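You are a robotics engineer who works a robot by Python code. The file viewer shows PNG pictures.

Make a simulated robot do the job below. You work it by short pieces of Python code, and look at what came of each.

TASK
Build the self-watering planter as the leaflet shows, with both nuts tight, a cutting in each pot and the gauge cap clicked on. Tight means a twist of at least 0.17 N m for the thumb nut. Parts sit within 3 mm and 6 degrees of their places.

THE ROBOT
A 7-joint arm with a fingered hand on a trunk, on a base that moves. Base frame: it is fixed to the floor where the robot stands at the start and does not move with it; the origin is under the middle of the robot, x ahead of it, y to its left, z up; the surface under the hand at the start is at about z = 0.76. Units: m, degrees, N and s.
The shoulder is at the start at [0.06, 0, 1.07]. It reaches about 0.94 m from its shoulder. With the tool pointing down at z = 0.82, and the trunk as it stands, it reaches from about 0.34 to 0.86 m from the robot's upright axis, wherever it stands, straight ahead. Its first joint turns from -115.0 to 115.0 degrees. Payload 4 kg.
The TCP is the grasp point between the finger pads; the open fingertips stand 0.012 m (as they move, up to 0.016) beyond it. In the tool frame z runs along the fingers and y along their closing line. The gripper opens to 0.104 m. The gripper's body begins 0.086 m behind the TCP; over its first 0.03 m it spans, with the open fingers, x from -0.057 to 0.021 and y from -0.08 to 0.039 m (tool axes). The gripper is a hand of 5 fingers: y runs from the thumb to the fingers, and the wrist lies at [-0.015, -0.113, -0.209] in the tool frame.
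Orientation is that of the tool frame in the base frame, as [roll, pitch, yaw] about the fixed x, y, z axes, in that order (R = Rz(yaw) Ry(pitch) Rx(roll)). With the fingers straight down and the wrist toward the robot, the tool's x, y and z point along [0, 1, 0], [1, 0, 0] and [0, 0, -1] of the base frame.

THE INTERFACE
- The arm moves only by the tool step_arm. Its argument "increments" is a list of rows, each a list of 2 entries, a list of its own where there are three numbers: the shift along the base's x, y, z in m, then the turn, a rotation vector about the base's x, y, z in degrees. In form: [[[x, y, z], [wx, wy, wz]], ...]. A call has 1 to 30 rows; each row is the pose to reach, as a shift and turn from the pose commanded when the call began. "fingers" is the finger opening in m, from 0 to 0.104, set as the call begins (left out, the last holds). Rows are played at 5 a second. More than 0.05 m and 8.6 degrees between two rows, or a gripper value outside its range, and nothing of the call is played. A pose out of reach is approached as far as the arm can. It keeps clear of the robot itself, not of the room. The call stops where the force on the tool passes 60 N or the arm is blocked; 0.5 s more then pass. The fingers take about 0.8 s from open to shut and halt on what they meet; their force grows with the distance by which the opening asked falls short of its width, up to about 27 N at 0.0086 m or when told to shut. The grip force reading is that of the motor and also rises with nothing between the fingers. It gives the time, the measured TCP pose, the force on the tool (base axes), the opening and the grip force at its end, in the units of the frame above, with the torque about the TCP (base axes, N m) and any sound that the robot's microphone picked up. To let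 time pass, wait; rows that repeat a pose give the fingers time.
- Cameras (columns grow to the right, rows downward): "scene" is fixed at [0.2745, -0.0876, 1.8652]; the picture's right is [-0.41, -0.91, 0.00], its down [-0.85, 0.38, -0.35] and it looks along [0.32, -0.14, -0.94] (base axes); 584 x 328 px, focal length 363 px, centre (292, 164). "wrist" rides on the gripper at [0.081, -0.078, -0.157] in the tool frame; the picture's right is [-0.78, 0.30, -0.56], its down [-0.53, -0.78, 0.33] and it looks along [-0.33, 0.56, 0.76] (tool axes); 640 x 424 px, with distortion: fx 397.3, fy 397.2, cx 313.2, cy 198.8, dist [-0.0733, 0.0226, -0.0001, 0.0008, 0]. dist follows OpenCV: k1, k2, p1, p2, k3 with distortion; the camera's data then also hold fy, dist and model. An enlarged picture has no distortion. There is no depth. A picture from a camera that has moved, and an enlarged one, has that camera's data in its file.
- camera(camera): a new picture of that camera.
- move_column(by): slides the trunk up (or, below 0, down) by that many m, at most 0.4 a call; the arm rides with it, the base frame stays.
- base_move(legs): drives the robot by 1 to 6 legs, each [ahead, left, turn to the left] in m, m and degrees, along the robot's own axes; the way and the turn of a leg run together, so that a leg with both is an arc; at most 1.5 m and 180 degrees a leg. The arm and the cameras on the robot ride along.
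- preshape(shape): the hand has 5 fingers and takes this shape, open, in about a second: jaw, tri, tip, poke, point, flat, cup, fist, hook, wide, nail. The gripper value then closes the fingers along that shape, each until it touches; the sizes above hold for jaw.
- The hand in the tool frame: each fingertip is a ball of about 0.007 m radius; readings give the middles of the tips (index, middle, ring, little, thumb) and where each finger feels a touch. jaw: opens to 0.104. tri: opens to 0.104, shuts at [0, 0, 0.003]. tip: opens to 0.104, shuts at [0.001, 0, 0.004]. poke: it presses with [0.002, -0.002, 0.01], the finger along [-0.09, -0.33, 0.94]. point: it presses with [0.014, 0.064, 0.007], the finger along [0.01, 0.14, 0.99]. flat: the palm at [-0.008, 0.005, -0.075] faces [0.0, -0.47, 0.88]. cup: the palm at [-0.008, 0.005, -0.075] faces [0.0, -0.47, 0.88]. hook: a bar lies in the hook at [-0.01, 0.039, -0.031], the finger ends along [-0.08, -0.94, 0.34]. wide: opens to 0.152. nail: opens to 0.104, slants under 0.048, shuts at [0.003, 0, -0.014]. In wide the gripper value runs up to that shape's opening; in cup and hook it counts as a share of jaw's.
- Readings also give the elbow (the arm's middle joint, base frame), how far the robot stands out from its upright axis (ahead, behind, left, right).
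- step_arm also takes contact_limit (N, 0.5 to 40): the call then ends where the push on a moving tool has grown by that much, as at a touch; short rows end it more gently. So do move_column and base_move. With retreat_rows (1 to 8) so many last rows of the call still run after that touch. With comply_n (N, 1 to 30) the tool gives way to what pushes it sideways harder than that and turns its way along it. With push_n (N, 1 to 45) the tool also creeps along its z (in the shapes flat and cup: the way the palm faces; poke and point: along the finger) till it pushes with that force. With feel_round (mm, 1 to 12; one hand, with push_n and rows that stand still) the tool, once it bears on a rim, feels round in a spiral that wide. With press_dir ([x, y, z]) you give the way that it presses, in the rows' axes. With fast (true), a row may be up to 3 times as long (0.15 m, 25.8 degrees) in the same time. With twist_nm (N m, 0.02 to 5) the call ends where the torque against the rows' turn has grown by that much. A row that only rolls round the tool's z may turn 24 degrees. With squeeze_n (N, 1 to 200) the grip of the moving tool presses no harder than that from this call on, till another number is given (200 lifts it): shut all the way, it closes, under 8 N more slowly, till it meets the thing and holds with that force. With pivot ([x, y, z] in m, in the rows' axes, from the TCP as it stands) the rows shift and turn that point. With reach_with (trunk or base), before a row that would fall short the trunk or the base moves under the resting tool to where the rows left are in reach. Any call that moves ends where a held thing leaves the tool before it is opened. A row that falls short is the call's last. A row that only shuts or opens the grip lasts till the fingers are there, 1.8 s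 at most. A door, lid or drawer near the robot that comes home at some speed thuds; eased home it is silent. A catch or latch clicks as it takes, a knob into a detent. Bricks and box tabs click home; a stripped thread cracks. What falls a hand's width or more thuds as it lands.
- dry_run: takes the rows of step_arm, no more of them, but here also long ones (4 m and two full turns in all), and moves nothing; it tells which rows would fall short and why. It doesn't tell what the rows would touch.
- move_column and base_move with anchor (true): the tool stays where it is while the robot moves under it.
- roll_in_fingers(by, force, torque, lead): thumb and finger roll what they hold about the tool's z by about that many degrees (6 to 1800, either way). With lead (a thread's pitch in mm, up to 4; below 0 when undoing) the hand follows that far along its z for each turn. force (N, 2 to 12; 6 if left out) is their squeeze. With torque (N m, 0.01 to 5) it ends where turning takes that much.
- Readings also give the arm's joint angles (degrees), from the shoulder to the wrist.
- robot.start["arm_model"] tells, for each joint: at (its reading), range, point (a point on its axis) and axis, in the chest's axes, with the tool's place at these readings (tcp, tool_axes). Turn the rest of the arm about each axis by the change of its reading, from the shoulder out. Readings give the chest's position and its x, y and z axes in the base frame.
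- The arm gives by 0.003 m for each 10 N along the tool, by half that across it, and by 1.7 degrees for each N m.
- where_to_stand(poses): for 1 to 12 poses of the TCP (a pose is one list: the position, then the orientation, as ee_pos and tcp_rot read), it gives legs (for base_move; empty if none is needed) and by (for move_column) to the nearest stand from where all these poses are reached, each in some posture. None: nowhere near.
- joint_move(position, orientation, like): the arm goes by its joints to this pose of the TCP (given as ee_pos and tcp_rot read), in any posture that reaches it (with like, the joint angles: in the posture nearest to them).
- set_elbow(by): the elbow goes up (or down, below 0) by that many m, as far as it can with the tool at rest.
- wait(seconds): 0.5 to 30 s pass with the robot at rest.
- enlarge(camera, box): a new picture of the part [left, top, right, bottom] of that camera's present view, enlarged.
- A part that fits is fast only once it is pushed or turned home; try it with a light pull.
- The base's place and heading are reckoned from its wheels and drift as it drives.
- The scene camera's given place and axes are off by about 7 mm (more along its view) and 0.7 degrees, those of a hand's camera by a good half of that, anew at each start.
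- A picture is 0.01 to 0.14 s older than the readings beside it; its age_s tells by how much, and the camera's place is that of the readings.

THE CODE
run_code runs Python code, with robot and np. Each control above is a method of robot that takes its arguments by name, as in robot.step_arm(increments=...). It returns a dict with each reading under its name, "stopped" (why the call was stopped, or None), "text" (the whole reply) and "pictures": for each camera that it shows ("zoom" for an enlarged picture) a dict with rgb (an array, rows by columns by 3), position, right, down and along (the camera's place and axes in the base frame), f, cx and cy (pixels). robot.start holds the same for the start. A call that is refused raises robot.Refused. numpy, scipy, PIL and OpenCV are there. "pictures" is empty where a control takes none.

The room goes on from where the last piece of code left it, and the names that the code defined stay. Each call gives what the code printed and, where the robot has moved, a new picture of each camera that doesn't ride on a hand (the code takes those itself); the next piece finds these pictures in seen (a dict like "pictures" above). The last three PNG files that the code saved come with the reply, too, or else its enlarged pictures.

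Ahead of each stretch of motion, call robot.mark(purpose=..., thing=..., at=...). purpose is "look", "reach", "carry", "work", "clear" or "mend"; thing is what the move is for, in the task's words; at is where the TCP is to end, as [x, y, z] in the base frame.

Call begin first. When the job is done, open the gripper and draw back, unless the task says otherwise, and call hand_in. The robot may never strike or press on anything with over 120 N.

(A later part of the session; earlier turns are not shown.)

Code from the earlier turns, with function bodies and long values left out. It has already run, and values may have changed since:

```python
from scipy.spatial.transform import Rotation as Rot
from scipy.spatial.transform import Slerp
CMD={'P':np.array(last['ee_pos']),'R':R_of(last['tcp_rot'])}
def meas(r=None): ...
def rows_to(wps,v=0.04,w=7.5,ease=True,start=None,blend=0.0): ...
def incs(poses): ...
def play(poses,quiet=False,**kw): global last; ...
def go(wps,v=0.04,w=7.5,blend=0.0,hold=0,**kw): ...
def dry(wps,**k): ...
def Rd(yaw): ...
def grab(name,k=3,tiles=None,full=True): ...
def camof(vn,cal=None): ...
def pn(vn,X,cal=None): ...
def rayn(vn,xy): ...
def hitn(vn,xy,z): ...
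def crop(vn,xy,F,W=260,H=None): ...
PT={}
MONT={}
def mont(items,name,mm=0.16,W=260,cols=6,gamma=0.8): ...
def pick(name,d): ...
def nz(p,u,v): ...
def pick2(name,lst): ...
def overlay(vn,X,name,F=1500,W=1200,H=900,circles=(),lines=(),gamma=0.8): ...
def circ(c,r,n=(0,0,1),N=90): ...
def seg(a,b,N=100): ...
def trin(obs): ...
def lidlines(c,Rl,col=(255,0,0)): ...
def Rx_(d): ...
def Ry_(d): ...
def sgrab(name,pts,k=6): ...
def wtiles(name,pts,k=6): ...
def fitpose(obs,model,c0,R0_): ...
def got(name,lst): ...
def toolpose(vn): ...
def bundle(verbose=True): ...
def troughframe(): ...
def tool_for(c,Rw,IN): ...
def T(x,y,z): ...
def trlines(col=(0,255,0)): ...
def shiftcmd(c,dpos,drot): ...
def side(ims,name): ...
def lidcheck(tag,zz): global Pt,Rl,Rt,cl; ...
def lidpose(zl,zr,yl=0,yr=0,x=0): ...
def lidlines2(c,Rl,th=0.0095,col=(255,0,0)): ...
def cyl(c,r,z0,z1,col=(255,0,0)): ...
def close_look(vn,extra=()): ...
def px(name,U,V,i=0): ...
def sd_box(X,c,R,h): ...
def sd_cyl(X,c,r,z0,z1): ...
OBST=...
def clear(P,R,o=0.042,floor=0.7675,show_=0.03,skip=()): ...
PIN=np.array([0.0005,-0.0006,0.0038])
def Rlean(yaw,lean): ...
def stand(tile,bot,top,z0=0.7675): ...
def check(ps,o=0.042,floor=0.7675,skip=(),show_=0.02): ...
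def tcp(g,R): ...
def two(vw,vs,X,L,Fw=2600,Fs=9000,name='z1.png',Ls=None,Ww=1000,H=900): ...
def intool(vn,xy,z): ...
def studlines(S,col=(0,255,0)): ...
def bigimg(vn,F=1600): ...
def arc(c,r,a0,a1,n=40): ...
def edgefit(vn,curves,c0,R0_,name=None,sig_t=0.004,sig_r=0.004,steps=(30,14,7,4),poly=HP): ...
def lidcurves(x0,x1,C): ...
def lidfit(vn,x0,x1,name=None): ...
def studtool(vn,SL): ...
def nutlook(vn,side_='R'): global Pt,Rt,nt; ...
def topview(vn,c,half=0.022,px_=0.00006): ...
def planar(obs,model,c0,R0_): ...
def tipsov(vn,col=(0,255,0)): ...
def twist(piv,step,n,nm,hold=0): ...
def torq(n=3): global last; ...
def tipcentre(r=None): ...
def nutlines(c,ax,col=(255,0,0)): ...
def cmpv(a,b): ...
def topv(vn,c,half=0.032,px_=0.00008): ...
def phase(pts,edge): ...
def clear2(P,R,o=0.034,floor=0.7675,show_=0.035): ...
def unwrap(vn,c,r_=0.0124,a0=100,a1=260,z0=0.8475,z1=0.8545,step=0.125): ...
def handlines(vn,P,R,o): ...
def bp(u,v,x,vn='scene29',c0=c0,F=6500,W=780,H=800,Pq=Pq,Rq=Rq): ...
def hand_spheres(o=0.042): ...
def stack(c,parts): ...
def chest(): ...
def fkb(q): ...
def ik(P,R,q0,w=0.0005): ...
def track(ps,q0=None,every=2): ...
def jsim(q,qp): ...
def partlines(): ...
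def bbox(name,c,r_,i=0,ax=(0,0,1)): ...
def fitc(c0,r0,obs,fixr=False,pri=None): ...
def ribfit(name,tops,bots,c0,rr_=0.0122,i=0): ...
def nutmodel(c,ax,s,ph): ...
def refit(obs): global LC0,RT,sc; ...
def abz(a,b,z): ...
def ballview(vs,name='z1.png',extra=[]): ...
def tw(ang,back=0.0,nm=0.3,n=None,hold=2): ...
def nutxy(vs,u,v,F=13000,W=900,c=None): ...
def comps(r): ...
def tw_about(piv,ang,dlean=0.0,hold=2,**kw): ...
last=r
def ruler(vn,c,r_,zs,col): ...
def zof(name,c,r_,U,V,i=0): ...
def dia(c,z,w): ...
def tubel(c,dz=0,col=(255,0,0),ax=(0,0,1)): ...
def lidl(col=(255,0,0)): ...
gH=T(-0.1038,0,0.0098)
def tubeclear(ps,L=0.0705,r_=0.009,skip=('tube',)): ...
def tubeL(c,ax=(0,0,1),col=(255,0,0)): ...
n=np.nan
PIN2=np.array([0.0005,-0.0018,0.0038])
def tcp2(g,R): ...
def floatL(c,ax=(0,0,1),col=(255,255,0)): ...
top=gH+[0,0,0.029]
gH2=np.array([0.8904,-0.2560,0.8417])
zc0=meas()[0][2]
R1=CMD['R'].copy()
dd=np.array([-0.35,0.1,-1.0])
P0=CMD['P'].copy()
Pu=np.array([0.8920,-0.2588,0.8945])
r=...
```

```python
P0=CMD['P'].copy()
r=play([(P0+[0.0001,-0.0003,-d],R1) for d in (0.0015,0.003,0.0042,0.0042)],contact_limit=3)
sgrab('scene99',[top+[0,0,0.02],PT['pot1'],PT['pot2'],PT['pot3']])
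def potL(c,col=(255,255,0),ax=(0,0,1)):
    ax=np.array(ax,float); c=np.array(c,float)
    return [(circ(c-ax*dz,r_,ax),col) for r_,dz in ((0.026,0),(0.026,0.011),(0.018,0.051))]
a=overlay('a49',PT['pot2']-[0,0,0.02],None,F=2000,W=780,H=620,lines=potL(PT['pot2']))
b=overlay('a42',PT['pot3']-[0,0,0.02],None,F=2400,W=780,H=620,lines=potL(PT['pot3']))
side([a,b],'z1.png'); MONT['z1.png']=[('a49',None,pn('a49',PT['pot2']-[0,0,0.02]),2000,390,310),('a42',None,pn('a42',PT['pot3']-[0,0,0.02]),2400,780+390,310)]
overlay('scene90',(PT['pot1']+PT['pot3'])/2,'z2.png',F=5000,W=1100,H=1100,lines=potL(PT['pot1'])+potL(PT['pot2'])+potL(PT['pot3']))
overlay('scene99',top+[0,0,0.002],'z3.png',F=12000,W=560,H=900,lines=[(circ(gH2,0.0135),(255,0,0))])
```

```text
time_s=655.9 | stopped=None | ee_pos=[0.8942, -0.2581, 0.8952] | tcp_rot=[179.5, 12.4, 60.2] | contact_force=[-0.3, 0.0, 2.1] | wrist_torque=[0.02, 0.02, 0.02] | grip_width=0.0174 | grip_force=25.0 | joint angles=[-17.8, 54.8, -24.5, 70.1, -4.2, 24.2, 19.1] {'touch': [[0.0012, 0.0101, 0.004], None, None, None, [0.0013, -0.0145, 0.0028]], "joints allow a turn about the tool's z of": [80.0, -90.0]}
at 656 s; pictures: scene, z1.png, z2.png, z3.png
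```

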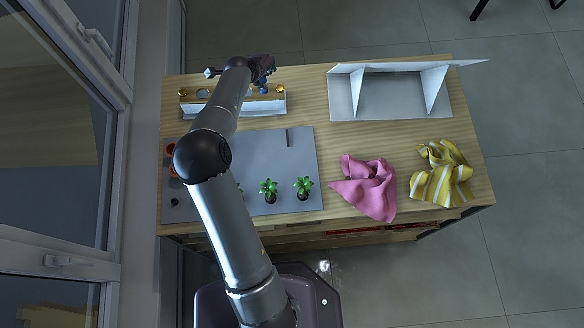

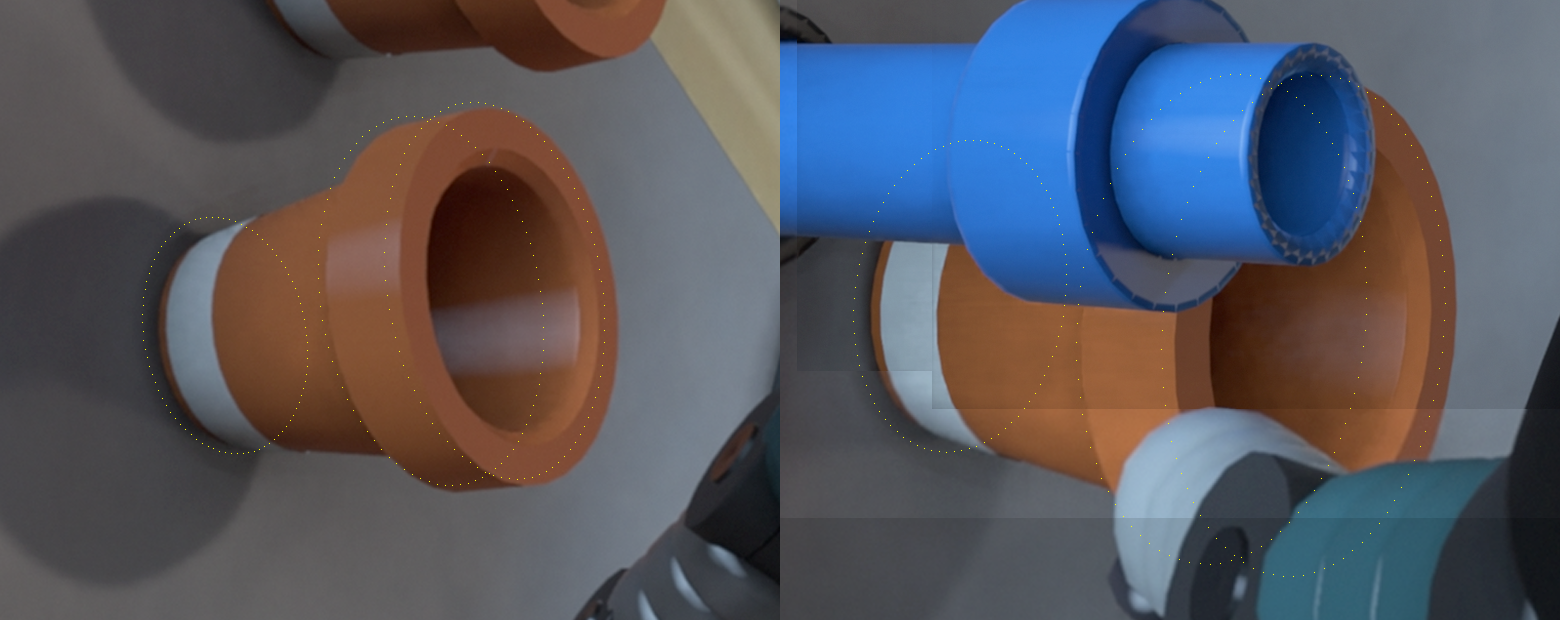

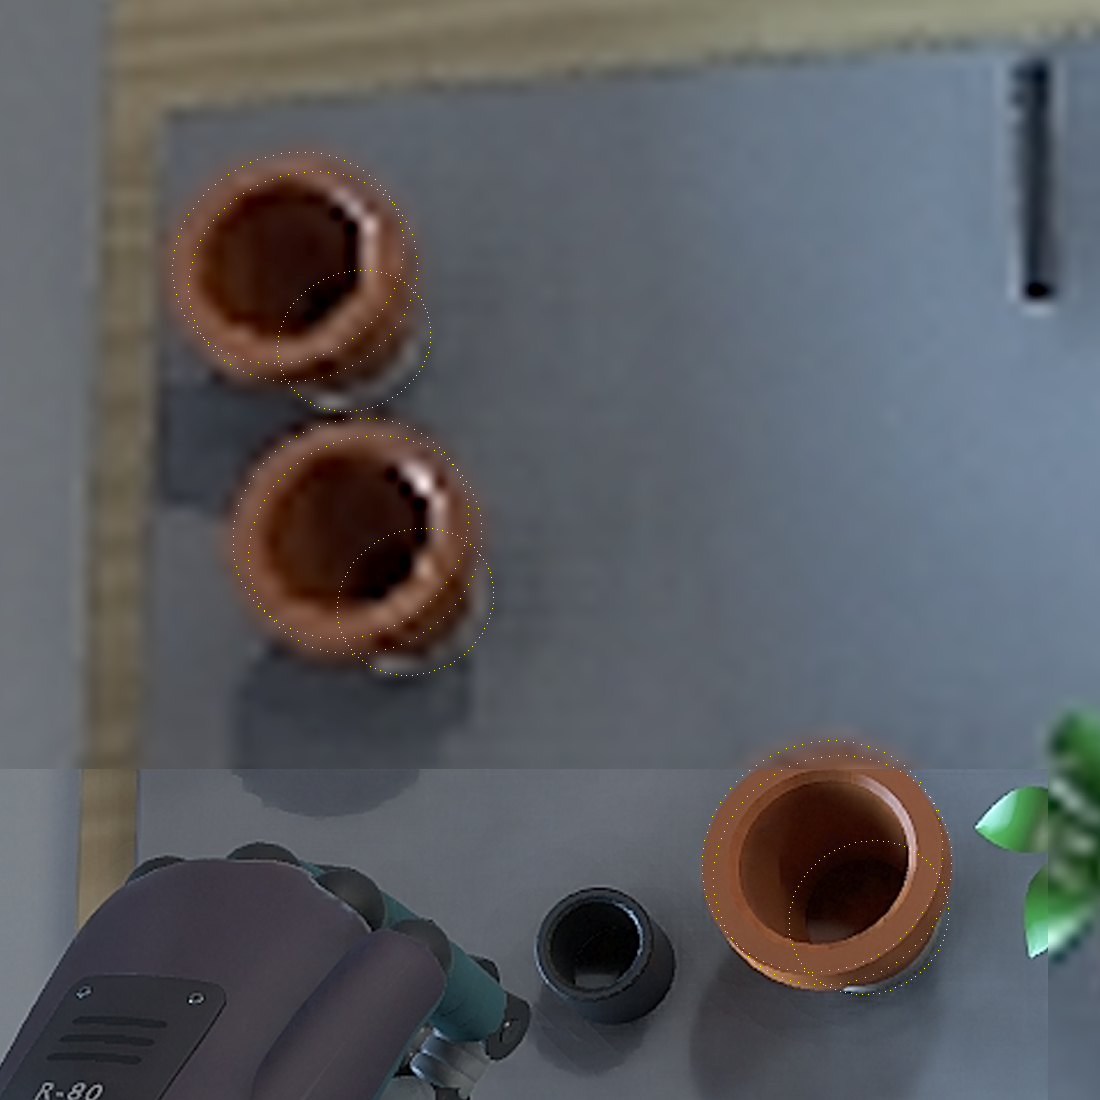

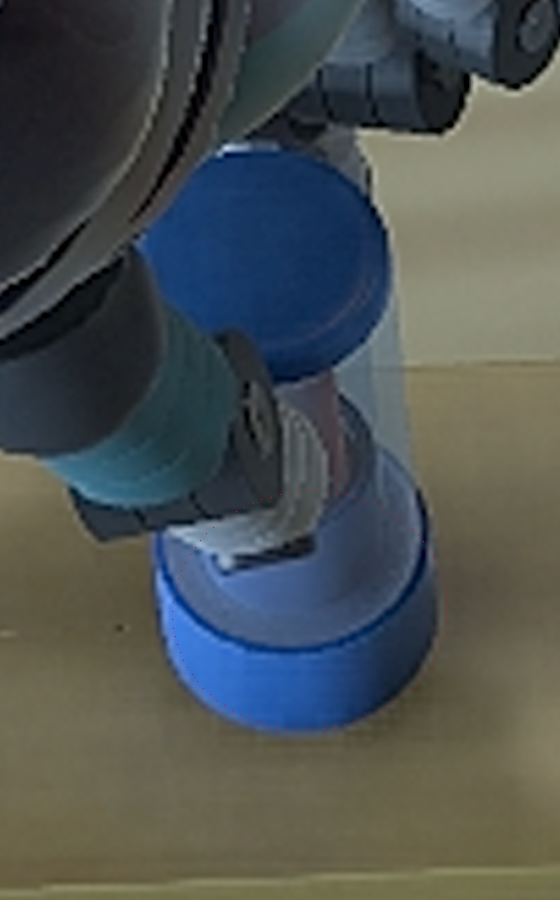

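```python
for k in ('pot1','pot2','pot3'):
    PT[k][2]=0.820
    OBST[k]=stack(PT[k],[(0.021,0.767,0.808),(0.026,0.808,0.820)])
OBST['cap']=stack(gH2,[(0.0128,0.855,0.902)]); 
PH={1:T(0.0968,0,0.0098),2:T(0.027,0,0.0098),3:T(-0.0432,0,0.0098)}
print(PH)
qa=np.array([-70.,55,-40,95,-22.7,35,60]); qb=np.array(last['joint angles'])
for k in ('pot1','pot2','pot3'):
  for yaw,lean in ((45,22),(55,22),(69.5,22),(110,22),(125,22)):
    R=Rlean(yaw,lean); g=PT[k]-[0,0,0.005]
    q,e,a,el=ik(tcp2(g,R),R,qa)
    print(k,yaw,lean,q.round(0),clear(tcp2(g,R),R,0.068,show_=0.025))
for h in (3,2,1):
    R=Rlean(69.5,22); g=PH[h]+[0,0,0.007]
    q,e,a,el=ik(tcp2(g,R),R,qb); print(h,q.round(0),clear(tcp2(g,R),R,0.052,show_=0.03),clear(tcp2(g,R),R,0.066,show_=0.03))
```

```text
{1: array([ 0.9595, -0.0668,  0.8417]), 2: array([ 0.9351, -0.1322,  0.8417]), 3: array([ 0.9106, -0.198 ,  0.8417])}
pot1 45 22 [-62.  69. -37.  66.  -9.  57.  69.] {'pot1': 6, 'pot2': 12}
pot1 55 22 [-64.  66. -37.  72. -12.  47.  64.] {'pot1': 6, 'pot2': 5}
pot1 69.5 22 [-65.  62. -37.  81. -17.  33.  57.] {'pot1': 6, 'pot2': -2}
pot1 110 22 [-60.  54. -33.  97. -45.  -5.  47.] {'pot1': 6, 'pot2': -1}
pot1 125 22 [-60.  56. -38.  99. -56. -21.  47.] {'pot1': 6, 'pot2': 8}
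pot2 45 22 [-70.  62. -37.  82. -12.  51.  74.] {'pot1': 6, 'pot2': 6}
pot2 55 22 [-71.  60. -37.  87. -16.  42.  71.] {'pot1': 0, 'pot2': 6}
pot2 69.5 22 [-73.  57. -38.  95. -22.  28.  66.] {'pot1': -7, 'pot2': 6}
pot2 110 22 [-73.  54. -43. 110. -32. -11.  42.] {'pot1': 1, 'pot2': 6}
pot2 125 22 [-68.  52. -41. 112. -40. -24.  34.] {'pot1': 12, 'pot2': 6}
pot3 45 22 [-78.  52. -41. 111. -18.  34.  82.] {'c1': 14, 'pot3': 6}
pot3 55 22 [-80.  52. -43. 115. -24.  26.  80.] {'c1': 18, 'pot3': 6}
pot3 69.5 22 [-85.  53. -48. 121. -28.  11.  75.] {'c1': 20, 'pot3': 6}
pot3 110 22 [-78.  50. -49. 134. -19. -30.  26.] {'c1': 22, 'pot3': 6}
pot3 125 22 [-70.  48. -47. 135. -30. -42.  18.] {'c1': 9, 'pot3': 6}
3 [-27.  61. -27.  68. -16.  23.  27.] {'trough': 1, 'cap': 23} {'trough': 4, 'cap': 23}
2 [-31.  64. -26.  62. -19.  30.  34.] {'trough': 1} {'trough': 4}
1 [-35.  68. -24.  53. -20.  39.  38.] {'trough': 1} {'trough': 4}
at 656 s; pictures: none, as the robot has not moved
```

```python
def reach_path(g,R,lift=0.028,vlift=0.014,via=0.075,v=0.034,first=0.05):
    P0,R0=CMD['P'].copy(),CMD['R'].copy()
    pa=[(P0,R0)]*2+rows_to([(P0+[0,0,lift],R0)],v=vlift)
    Pe=tcp2(g,R); d=Pe-pa[-1][0]; d[2]=0; u=d/np.linalg.norm(d)
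    sl=Slerp([0,1],Rot.from_matrix([R0,R]))
    pb=rows_to([(pa[-1][0]+u*first+[0,0,0.01],sl(0.15).as_matrix()),(Pe-u*0.04+[0,0,via],R),(Pe+[0,0,0.035],R),(Pe,R)],v=v,start=pa[-1],blend=0.6)
    pb=pb[:-1]+[((pb[-2][0]+2*pb[-1][0])/3,R),pb[-1],pb[-1]]
    return pa,pb
gP=PT['pot1']-[0,0,0.005]; RP=Rlean(42,22)
pa,pb=reach_path(gP+[0,0,0.006],RP,lift=0.03,via=0.06)
track(pa+pb,every=4); cc=check(pa[3:]+pb,o=0.068,show_=0.03); print(cc)
for p,R in pb[-6:]: print((p+R@PIN).round(3),clear(p,R,0.068))
if min(cc.values())>=5:
    robot.mark(purpose='clear',thing='gauge cap',at=pa[-1][0].tolist())
    r=play(pa,fingers=0.068,squeeze_n=9)
    if not r['stopped']:
        robot.mark(purpose='reach',thing='pot',at=tcp2(gP,RP).tolist())
        r=play(pb)
    Pt,Rt=close_look('a62',[gP,gP-[0,0,0.03]]); sgrab('scene100',[gP,gH,PH[2]])
    def potL(c,col=(255,255,0),ax=(0,0,1)):
        ax=np.array(ax,float); c=np.array(c,float)
        return [(circ(c-ax*dz,r_,ax,N=200),col) for r_,dz in ((0.026,0),(0.026,0.012),(0.0165,0.052))]
    two('a62','scene100',gP-[0,0,0.01],potL(PT['pot1'])+tipsov('a62'),Fw=1600,Fs=7000)
    print(Pt+Rt@PIN2)
    overlay('scene100',PH[3],'z2.png',F=7000,W=1400,H=600,lines=lidl())
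```

```text
0 [-18.  55. -24.  70.  -4.  24.  19.] dq 0.0 err 0 0 elbow [ 0.54 -0.03  1.28]
4 [-18.  53. -24.  69.  -4.  27.  17.] dq 1.0 err 0 0 elbow [ 0.53 -0.03  1.29]
8 [-29.  50. -27.  75. -16.  33.  37.] dq 8.0 err 0 0 elbow [0.52 0.02 1.3 ]
12 [-44.  53. -26.  74. -25.  48.  62.] dq 5.0 err 0 0 elbow [0.51 0.09 1.29]
16 [-53.  60. -23.  65. -25.  64.  75.] dq 3.0 err 0 0 elbow [0.51 0.14 1.25]
20 [-54.  65. -22.  64. -25.  62.  78.] dq 0.0 err 0 0 elbow [0.51 0.15 1.22]
{'float': 30, 'cap': 18, 'pot1': 6, 'pot2': 14}
[0.832 0.041 0.879] {}
[0.826 0.068 0.863] {}
[0.824 0.081 0.837] {'pot1': 15, 'pot2': 21}
[0.824 0.081 0.826] {'pot1': 8, 'pot2': 15}
[0.824 0.081 0.821] {'pot1': 6, 'pot2': 14}
[0.824 0.081 0.821] {'pot1': 6, 'pot2': 14}
time_s=658.4 | stopped=None | ee_pos=[0.894, -0.2584, 0.9226] | tcp_rot=[179.6, 12.4, 60.2] | contact_force=[0.4, -0.2, 0.0] | wrist_torque=[-0.02, 0.03, 0.03] | grip_width=0.0699 | grip_force=0.0 | joint angles=[-17.5, 52.2, -24.2, 69.4, -4.4, 27.3, 17.9] {"joints allow a turn about the tool's z of": [80.0, -90.0]}
time_s=661.5 | stopped=None | ee_pos=[0.8256, 0.0807, 0.8234] | tcp_rot=[179.8, 22.3, 42.2] | contact_force=[-0.3, -0.3, -0.4] | wrist_torque=[0.01, 0.01, 0.02] | grip_width=0.0699 | grip_force=0.0 | joint angles=[-62.5, 69.9, -40.1, 63.8, -5.4, 59.6, 68.0] {"joints allow a turn about the tool's z of": [50.0, -160.0]}
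[0.8234 0.0814 0.8209]
at 662 s; pictures: scene, z1.png, z2.png
```

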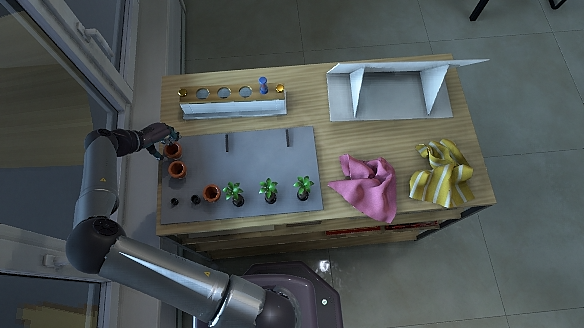

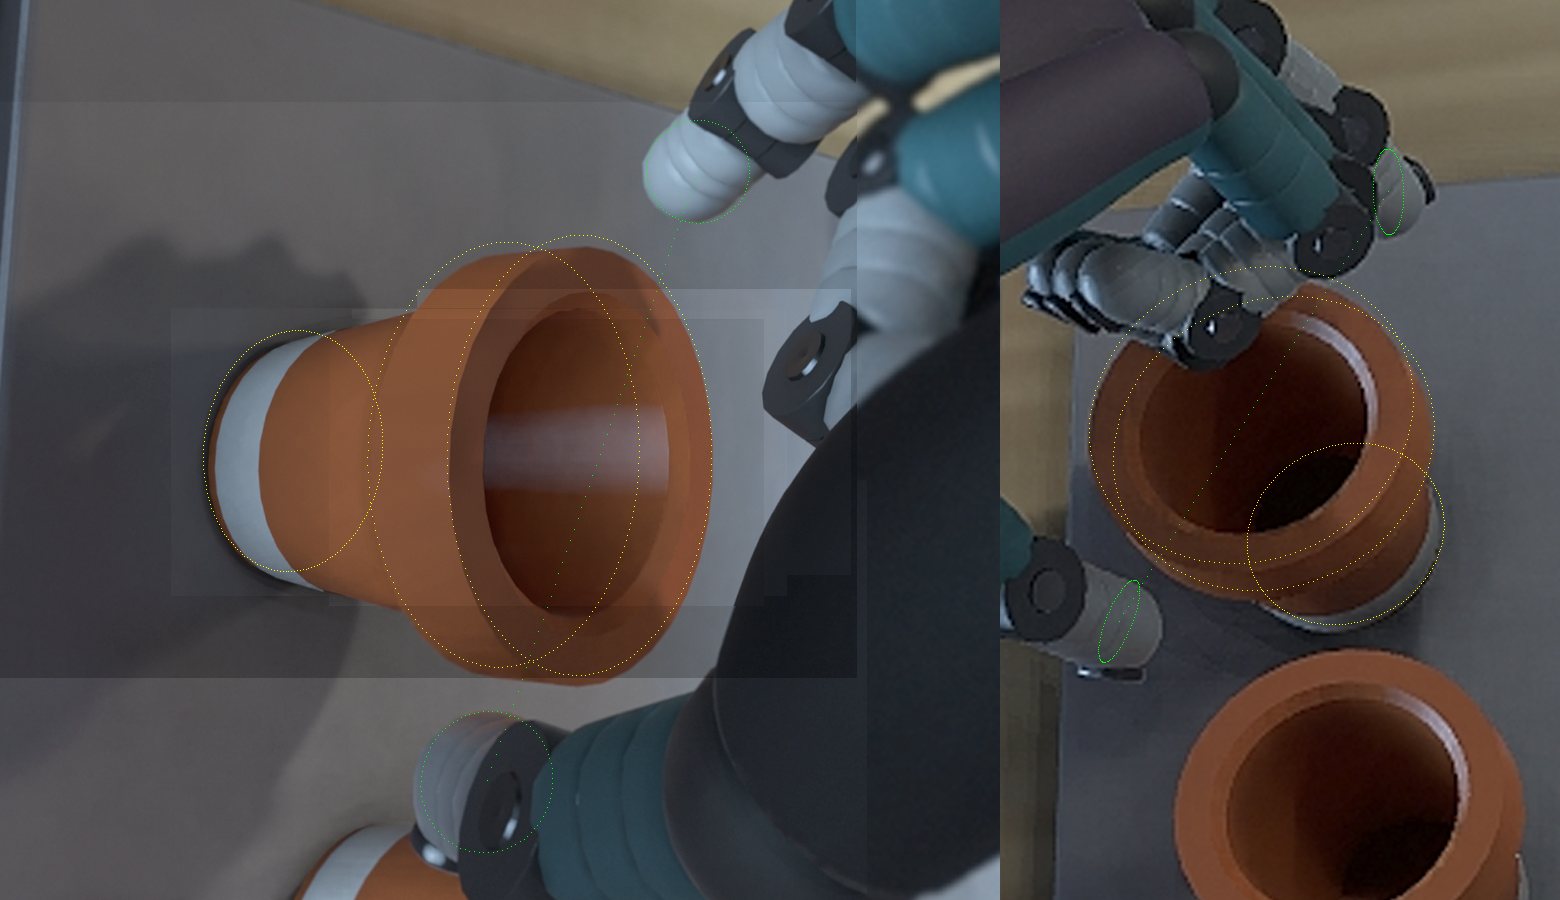

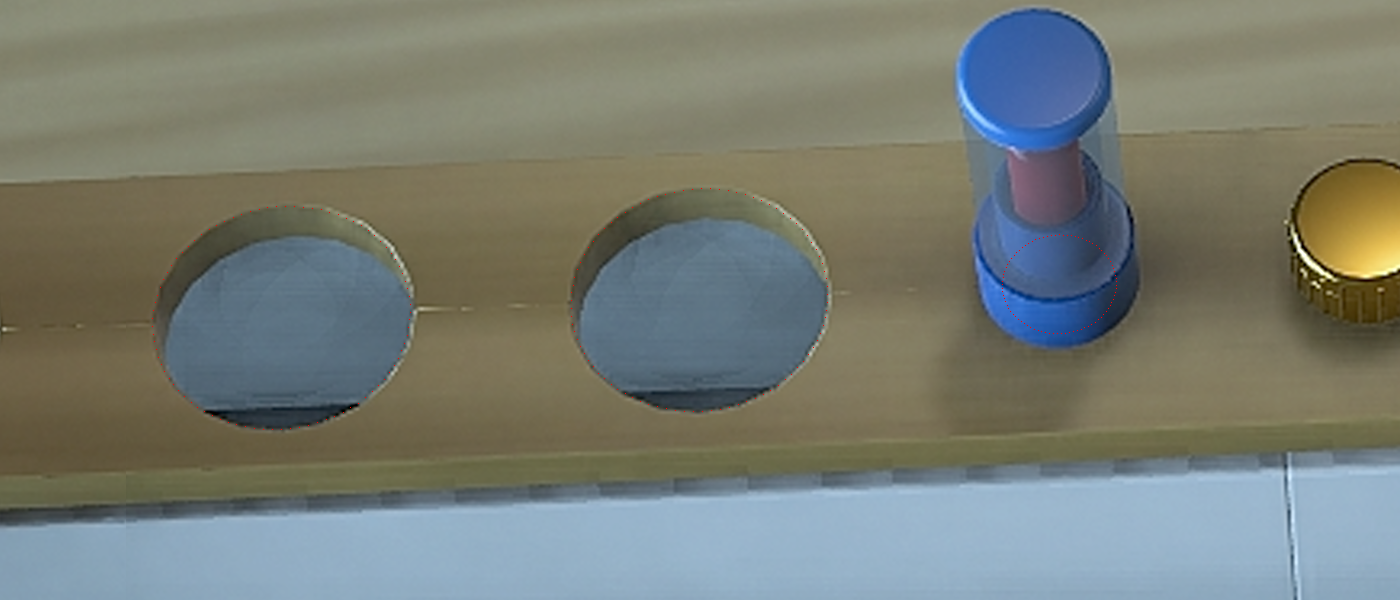

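```python
xt=fitc(PT['pot1'],0.026,[('z1.png',0,(451,711,246,686)),('z1.png',1,(1088,1414,n,573))])
g=Pt+Rt@PIN2; yb=Rt[:,1]; lat=np.cross(yb,[0,0,1]); d=xt[:3]-g; print(d@yb*1000,d@lat*1000,d[2]*1000)
print('rim bottom',zof('z1.png',xt[:3],0.026,372,468))
print(Pt-CMD['P'],meas()[0]-CMD['P'],last['fingertips'])
```

```text
[0.8218 0.082  0.8201 0.026 ] res mm [-0.3  0.3  0.   0.2  0.2 -0.1  0.  -0.3  0. ]
-1.4687631305793878 0.8343565937321176 -0.712462738733044
rim bottom 0.8086213778967526
[ 0.0003 -0.0001 -0.0001] [ 0.0006 -0.0002 -0.0013] [[0.0, 0.0409, 0.0042], [-0.0092, -0.0035, -0.0465], [-0.0249, -0.0068, -0.0558], [-0.0362, -0.0077, -0.062], [0.0001, -0.0421, 0.0033]]
at 662 s; pictures: none, as the robot has not moved
```

```python
P1=CMD['P']+lat*0.0008+[0,0,-0.0055]
r=play([((CMD['P']+P1*2)/3,RP),(P1,RP)],quiet=True,contact_limit=3)
if not r['stopped']:
    r=play([(P1,RP)]*2,fingers=0,squeeze_n=9)
    print(r['fingertips'])
Pt,Rt=close_look('a63',[gP,gP-[0,0,0.03]]); sgrab('scene101',[gP])
two('a63','scene101',gP-[0,0,0.01],potL(xt[:3])+tipsov('a63'),Fw=1600,Fs=7000)
print(Pt+Rt@PIN2)
```

```text
time_s=664.6 | stopped=None | ee_pos=[0.8249, 0.0804, 0.8189] | tcp_rot=[179.8, 22.3, 42.2] | contact_force=[-0.8, -0.3, -0.7] | wrist_torque=[0.0, 0.0, 0.01] | grip_width=0.0457 | grip_force=9.1 | joint angles=[-62.5, 70.4, -40.0, 64.0, -5.3, 59.0, 68.4] {'mean force': [0.05, -0.02, -0.06], 'touch': [[0.0, 0.0249, 0.0029], None, None, None, [-0.0011, -0.0262, 0.0026]], "joints allow a turn about the tool's z of": [50.0, -160.0]}
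[[0.0003, 0.0296, 0.0036], [-0.0079, -0.0043, -0.056], [-0.025, -0.0059, -0.064], [-0.0353, -0.007, -0.0696], [-0.0001, -0.031, 0.0029]]
[0.8237 0.0817 0.8146]
at 665 s; pictures: scene, z1.png
```

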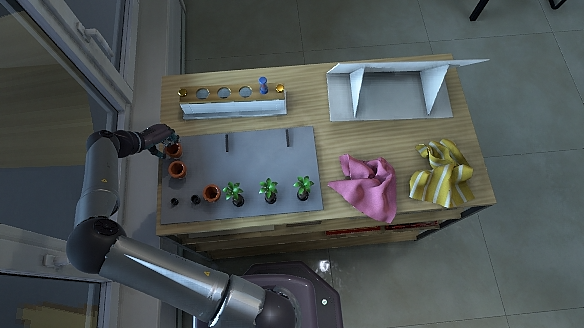

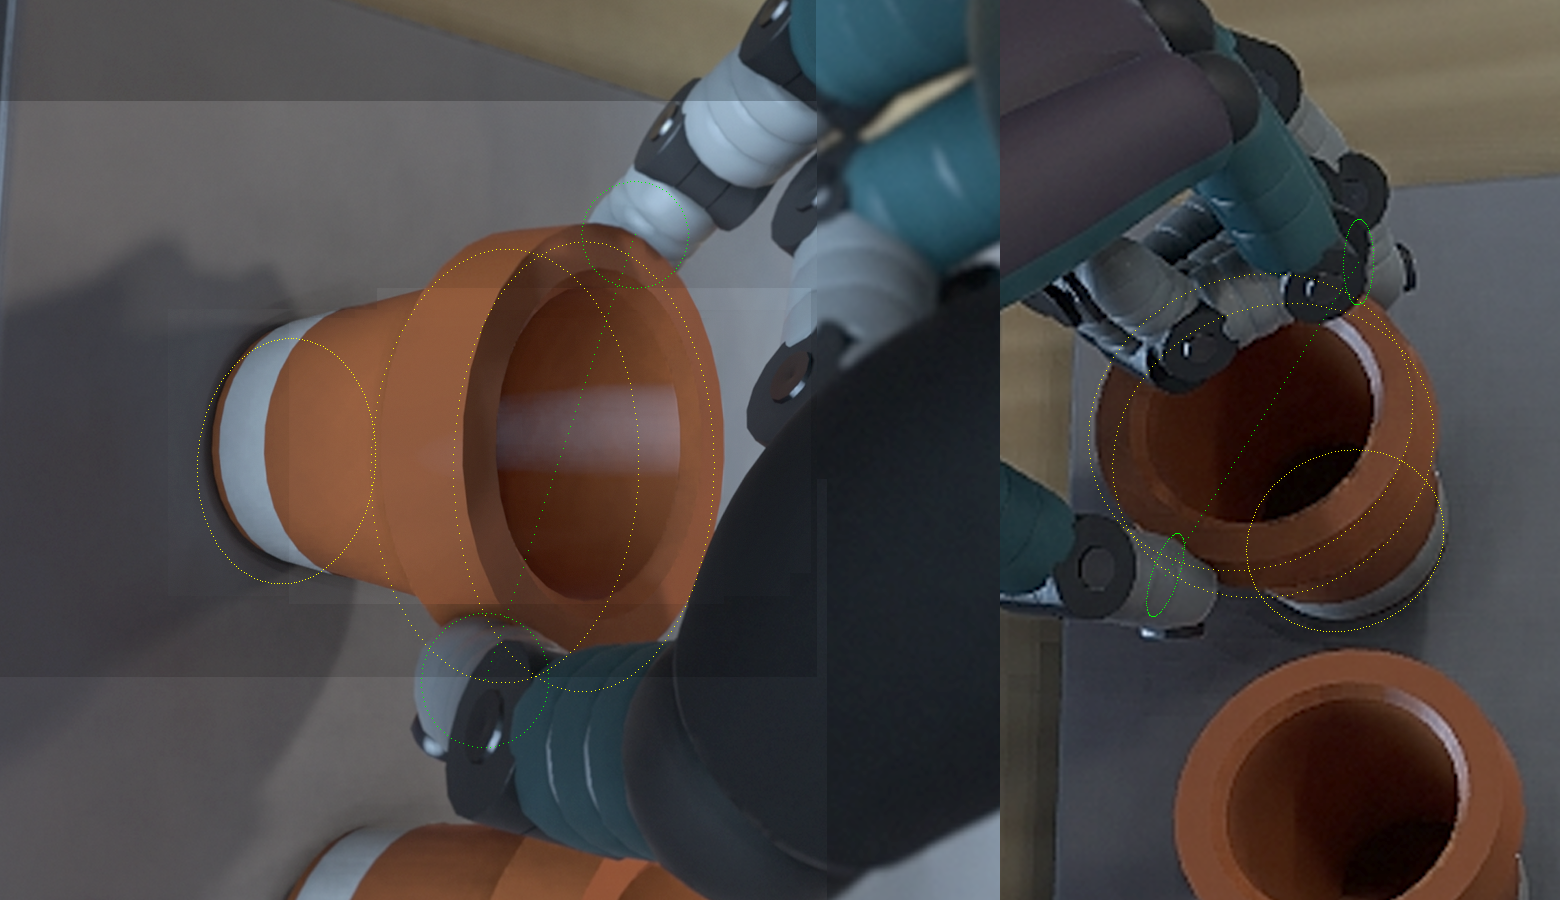

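```python
PINP=np.array([0.0,-0.0008,0.0035])
def pot_carry(h,R,key,hover=0.0475+0.004):
    P0,R0=CMD['P'].copy(),CMD['R'].copy()
    Pe=PH[h]+[0,0,hover]-R@PINP
    d=Pe-P0; d[2]=0; u=d/np.linalg.norm(d)
    sl=Slerp([0,1],Rot.from_matrix([R0,R]))
    pb=rows_to([(P0+[0,0,0.04],R0),(P0+u*0.055+[0,0,0.092],sl(0.2).as_matrix()),(Pe-u*0.04+[0,0,0.022],R),(Pe+[0,0,0.013],R),(Pe,R)],v=0.027,blend=0.6)
    ps=[((P0*0.6+pb[0][0]*0.4),R0)]+pb+[pb[-1]]
    track(ps,every=5)
    c1_,c2_,c3_=check(ps,o=0.052,skip=(key,),show_=0.03),tubeclear(ps[:-3],L=0.0475,r_=0.0,skip=(key,)),tubeclear(ps[:-3],L=0.0475,r_=0.021,skip=(key,))
    print(len(ps),c1_,c2_,c3_)
    for p,R_ in ps: print((p+R_@PINP).round(3),end=' ')
    return ps
RQ=Rlean(69.5,22)
ps=pot_carry(3,RQ,'pot1')
```

```text
0 [-63.  69. -40.  65.  -5.  59.  68.] dq 1.0 err 0 0 elbow [0.49 0.2  1.2 ]
5 [-60.  59. -43.  70.  -7.  55.  55.] dq 4.0 err 0 0 elbow [0.48 0.17 1.25]
10 [-47.  57. -43.  74.  -2.  35.  30.] dq 6.0 err 0 0 elbow [0.51 0.11 1.27]
15 [-33.  60. -39.  69.   7.  26.   9.] dq 1.0 err 0 0 elbow [0.55 0.05 1.25]
16 [-33.  60. -39.  69.   7.  26.   9.] dq 0.0 err 0 0 elbow [0.55 0.05 1.25]
17 {'pot2': 15} {'trough': 23} {'trough': 2, 'pot2': 22}
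[0.823 0.08  0.821] [0.823 0.08  0.829] [0.824 0.077 0.854] [0.828 0.062 0.873] [0.834 0.044 0.891] [0.84  0.025 0.906] [0.848 0.001 0.909] [ 0.856 -0.024  0.91 ] [ 0.864 -0.049  0.911] [ 0.871 -0.074  0.912] [ 0.879 -0.099  0.913] [ 0.887 -0.124  0.914] [ 0.895 -0.149  0.915] [ 0.903 -0.174  0.912] [ 0.909 -0.195  0.903] [ 0.911 -0.198  0.893] [ 0.911 -0.198  0.893]
at 665 s; pictures: none, as the robot has not moved
```

```python
robot.mark(purpose='carry',thing='pot',at=(PH[3]+[0,0,0.006]-RQ@PINP).tolist())
r=play(ps)
Pt,Rt=close_look('a64',[PH[3],PH[3]+[0,0,0.03]]); sgrab('scene102',[PH[3]+[0,0,0.02]])
g=Pt+Rt@PINP; print(g)
two('a64','scene102',PH[3]+[0,0,0.025],potL(g+[0,0,0.005])+lidl(),Fw=1700,Fs=7500)
```

```text
time_s=668.4 | stopped=None | ee_pos=[0.9134, -0.198, 0.896] | tcp_rot=[179.6, 22.0, 69.3] | contact_force=[-0.8, 0.1, -0.5] | wrist_torque=[0.02, -0.01, 0.02] | grip_width=0.0457 | grip_force=9.2 | joint angles=[-28.2, 57.1, -29.0, 68.9, -12.0, 26.2, 21.9] {'touch': [[-0.0005, 0.0245, 0.0045], None, None, None, [-0.0016, -0.0254, 0.0028]], "joints allow a turn about the tool's z of": [80.0, -90.0]}
[ 0.911  -0.1959  0.8913]
at 668 s; pictures: scene, z1.png
```

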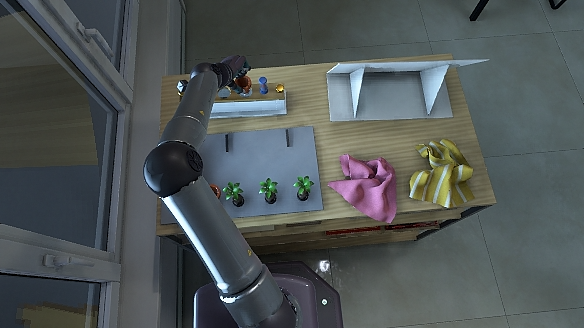

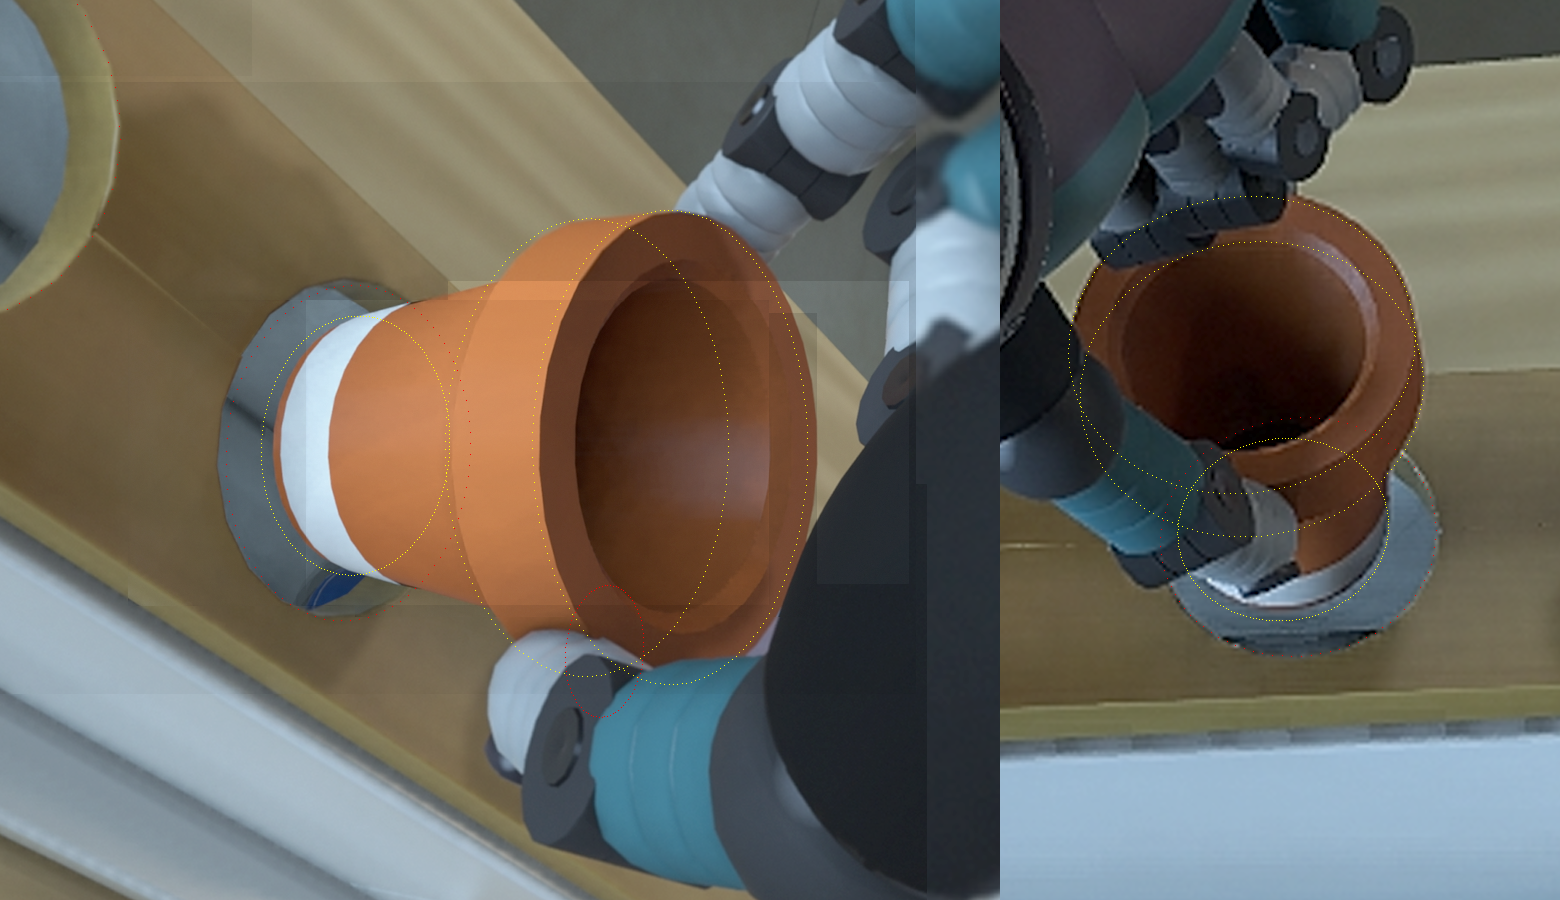

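```python
xt=fitc(g+[0,0,0.005],0.026,[('z1.png',0,(540,817,211,n)),('z1.png',1,(1073,1416,194,n))],fixr=True)
xh=fitc(PH[3],0.0218,[('z1.png',0,(218,n,277,618)),('z1.png',1,(n,1440,n,657))])
print((xt-xh)[:3]*1000, (xt[:3]-PH[3])*1000)
```

```text
[ 0.911  -0.1963  0.8971  0.026 ] res mm [ 0.1 -0.2  0.1  0.  -0.3  0.3 -0.1  0.  -0. ]
[ 0.9115 -0.1982  0.8404  0.0221] res mm [ 0.2  0.  -0.1 -0.1  0.  -0.   0.   0.2  0. ]
[-0.4912  1.8835 56.6848] [ 0.4448  1.6553 55.4076]
at 668 s; pictures: none, as the robot has not moved
```

```python
def pot_down(dx,dy,H):
    P0=CMD['P'].copy(); R1=CMD['R'].copy(); z0=meas()[0][2]
    dz=list(np.arange(0.004,H-0.005,0.005))+[H-0.004,H-0.0015,H+0.0005,H+0.002,H+0.003,H+0.003]
    r=play([(P0+np.array([dx,dy,0])*min(1,(i+1)/2)-[0,0,d],R1) for i,d in enumerate(dz)],contact_limit=2)
    print('went',z0-meas()[0][2]); return r
r=pot_down(0.0003,-0.0018,0.0445)
Pt,Rt=close_look('a65',[PH[3]]); sgrab('scene103',[PH[3]])
two('a65','scene103',PH[3]+[0,0,0.005],potL(PH[3]+[0,0,0.0115])[:2],Fw=1700,Fs=7500)
```

```text
time_s=671.7 | stopped=stopped in row 14: the force on the tool changed by as much as was asked; the commanded pose now lies on the row's line, as far along as the tool got | ee_pos=[0.913, -0.1979, 0.8508] | tcp_rot=[179.6, 22.1, 69.3] | contact_force=[0.2, -1.3, 0.8] | wrist_torque=[-0.05, -0.06, -0.02] | grip_width=0.0418 | grip_force=9.1 | joint angles=[-28.5, 62.0, -30.0, 68.8, -11.7, 22.3, 24.5] {'touch': [[-0.0008, 0.0267, 0.0064], None, None, None, [-0.0012, -0.0258, 0.0041]], "joints allow a turn about the tool's z of": [80.0, -90.0], 'stopped in row 14': "the force on the tool changed by as much as was asked; the commanded pose now lies on the row's line, as far along as the tool got"}
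went 0.04520000000000002
at 672 s; pictures: scene, z1.png
```

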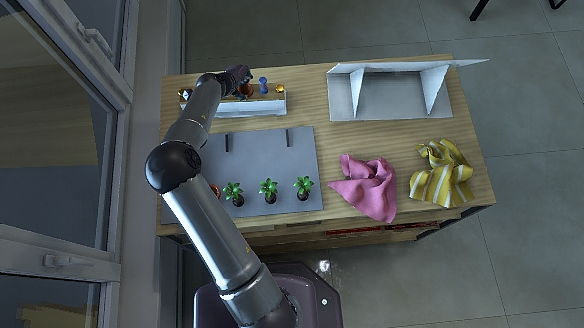

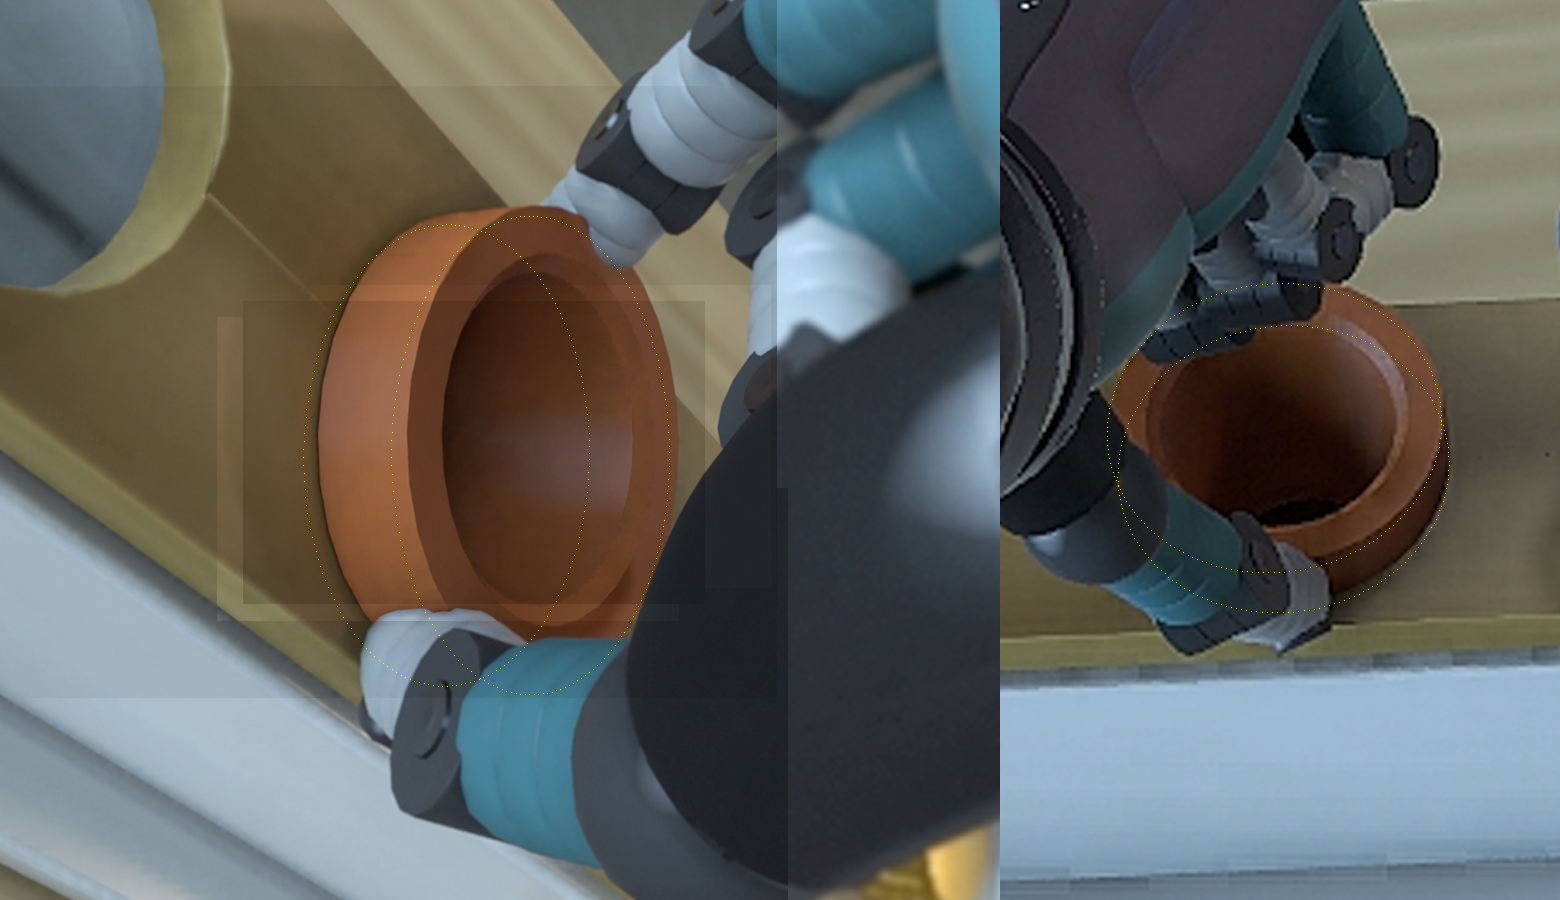

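```python
OBST['pot1']=stack(PH[3],[(0.026,0.8417,0.854)])
PT['pot2']=np.array([0.7538,0.0879,0.820])
gP=PT['pot2']-[0,0,0.004]; RP=Rlean(64,22)
pa,pb=reach_path(gP+[0,0,0.0],RP,lift=0.028,via=0.06)
track(pa+pb,every=4); cc=check(pa[3:]+pb,o=0.068,show_=0.03); print(cc)
for p,R in pb[-6:]: print((p+R@PIN).round(3),clear(p,R,0.068))
if min(cc.values())>=5:
    robot.mark(purpose='clear',thing='pot',at=pa[-1][0].tolist())
    r=play(pa,fingers=0.068,squeeze_n=9)
    if not r['stopped']:
        robot.mark(purpose='reach',thing='pot',at=tcp2(gP,RP).tolist())
        r=play(pb)
    Pt,Rt=close_look('a66',[gP,gP-[0,0,0.03]]); sgrab('scene104',[gP,gH,PH[2]])
    two('a66','scene104',gP-[0,0,0.01],potL(PT['pot2'])+tipsov('a66'),Fw=1600,Fs=7000)
    print(Pt+Rt@PIN2)
    overlay('scene104',PH[3],'z2.png',F=8000,W=1400,H=700,lines=lidl()[:2]+potL(PH[3]+[0,0,0.0115])[:2])
```

```text
0 [-28.  62. -30.  69. -12.  22.  24.] dq 0.0 err 0 0 elbow [0.56 0.02 1.24]
4 [-28.  59. -30.  69. -11.  24.  22.] dq 1.0 err 0 0 elbow [0.55 0.02 1.25]
8 [-40.  53. -33.  80. -19.  25.  36.] dq 6.0 err 0 0 elbow [0.52 0.07 1.28]
12 [-57.  49. -33.  90. -28.  32.  58.] dq 5.0 err 0 0 elbow [0.46 0.14 1.3 ]
16 [-68.  53. -30.  93. -31.  37.  75.] dq 4.0 err 0 0 elbow [0.44 0.18 1.29]
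19 [-68.  55. -30.  92. -32.  36.  76.] dq 0.0 err 0 0 elbow [0.44 0.19 1.28]
{'trough': 15, 'pot1': 8, 'cap': 27, 'pot2': 7}
[0.775 0.05  0.874] {}
[0.761 0.076 0.859] {}
[0.755 0.087 0.833] {'pot2': 12}
[0.755 0.087 0.822] {'pot2': 7}
[0.755 0.087 0.816] {'pot2': 7}
[0.755 0.087 0.816] {'pot2': 7}
time_s=674.2 | stopped=None | ee_pos=[0.9126, -0.1973, 0.8781] | tcp_rot=[179.6, 22.0, 69.3] | contact_force=[0.3, 0.2, -0.3] | wrist_torque=[-0.02, -0.01, -0.01] | grip_width=0.0672 | grip_force=0.0 | joint angles=[-28.1, 59.0, -29.3, 68.9, -11.9, 24.6, 22.7] {"joints allow a turn about the tool's z of": [80.0, -90.0]}
time_s=677.3 | stopped=None | ee_pos=[0.7556, 0.088, 0.8194] | tcp_rot=[-179.9, 21.9, 64.0] | contact_force=[-0.6, -0.2, 0.1] | wrist_torque=[-0.02, 0.0, -0.01] | grip_width=0.0672 | grip_force=0.0 | joint angles=[-76.6, 60.8, -43.8, 92.3, -9.1, 32.2, 59.9] {"joints allow a turn about the tool's z of": [110.0, -190.0]}
[0.7537 0.0876 0.816 ]
at 677 s; pictures: scene, z1.png, z2.png
```

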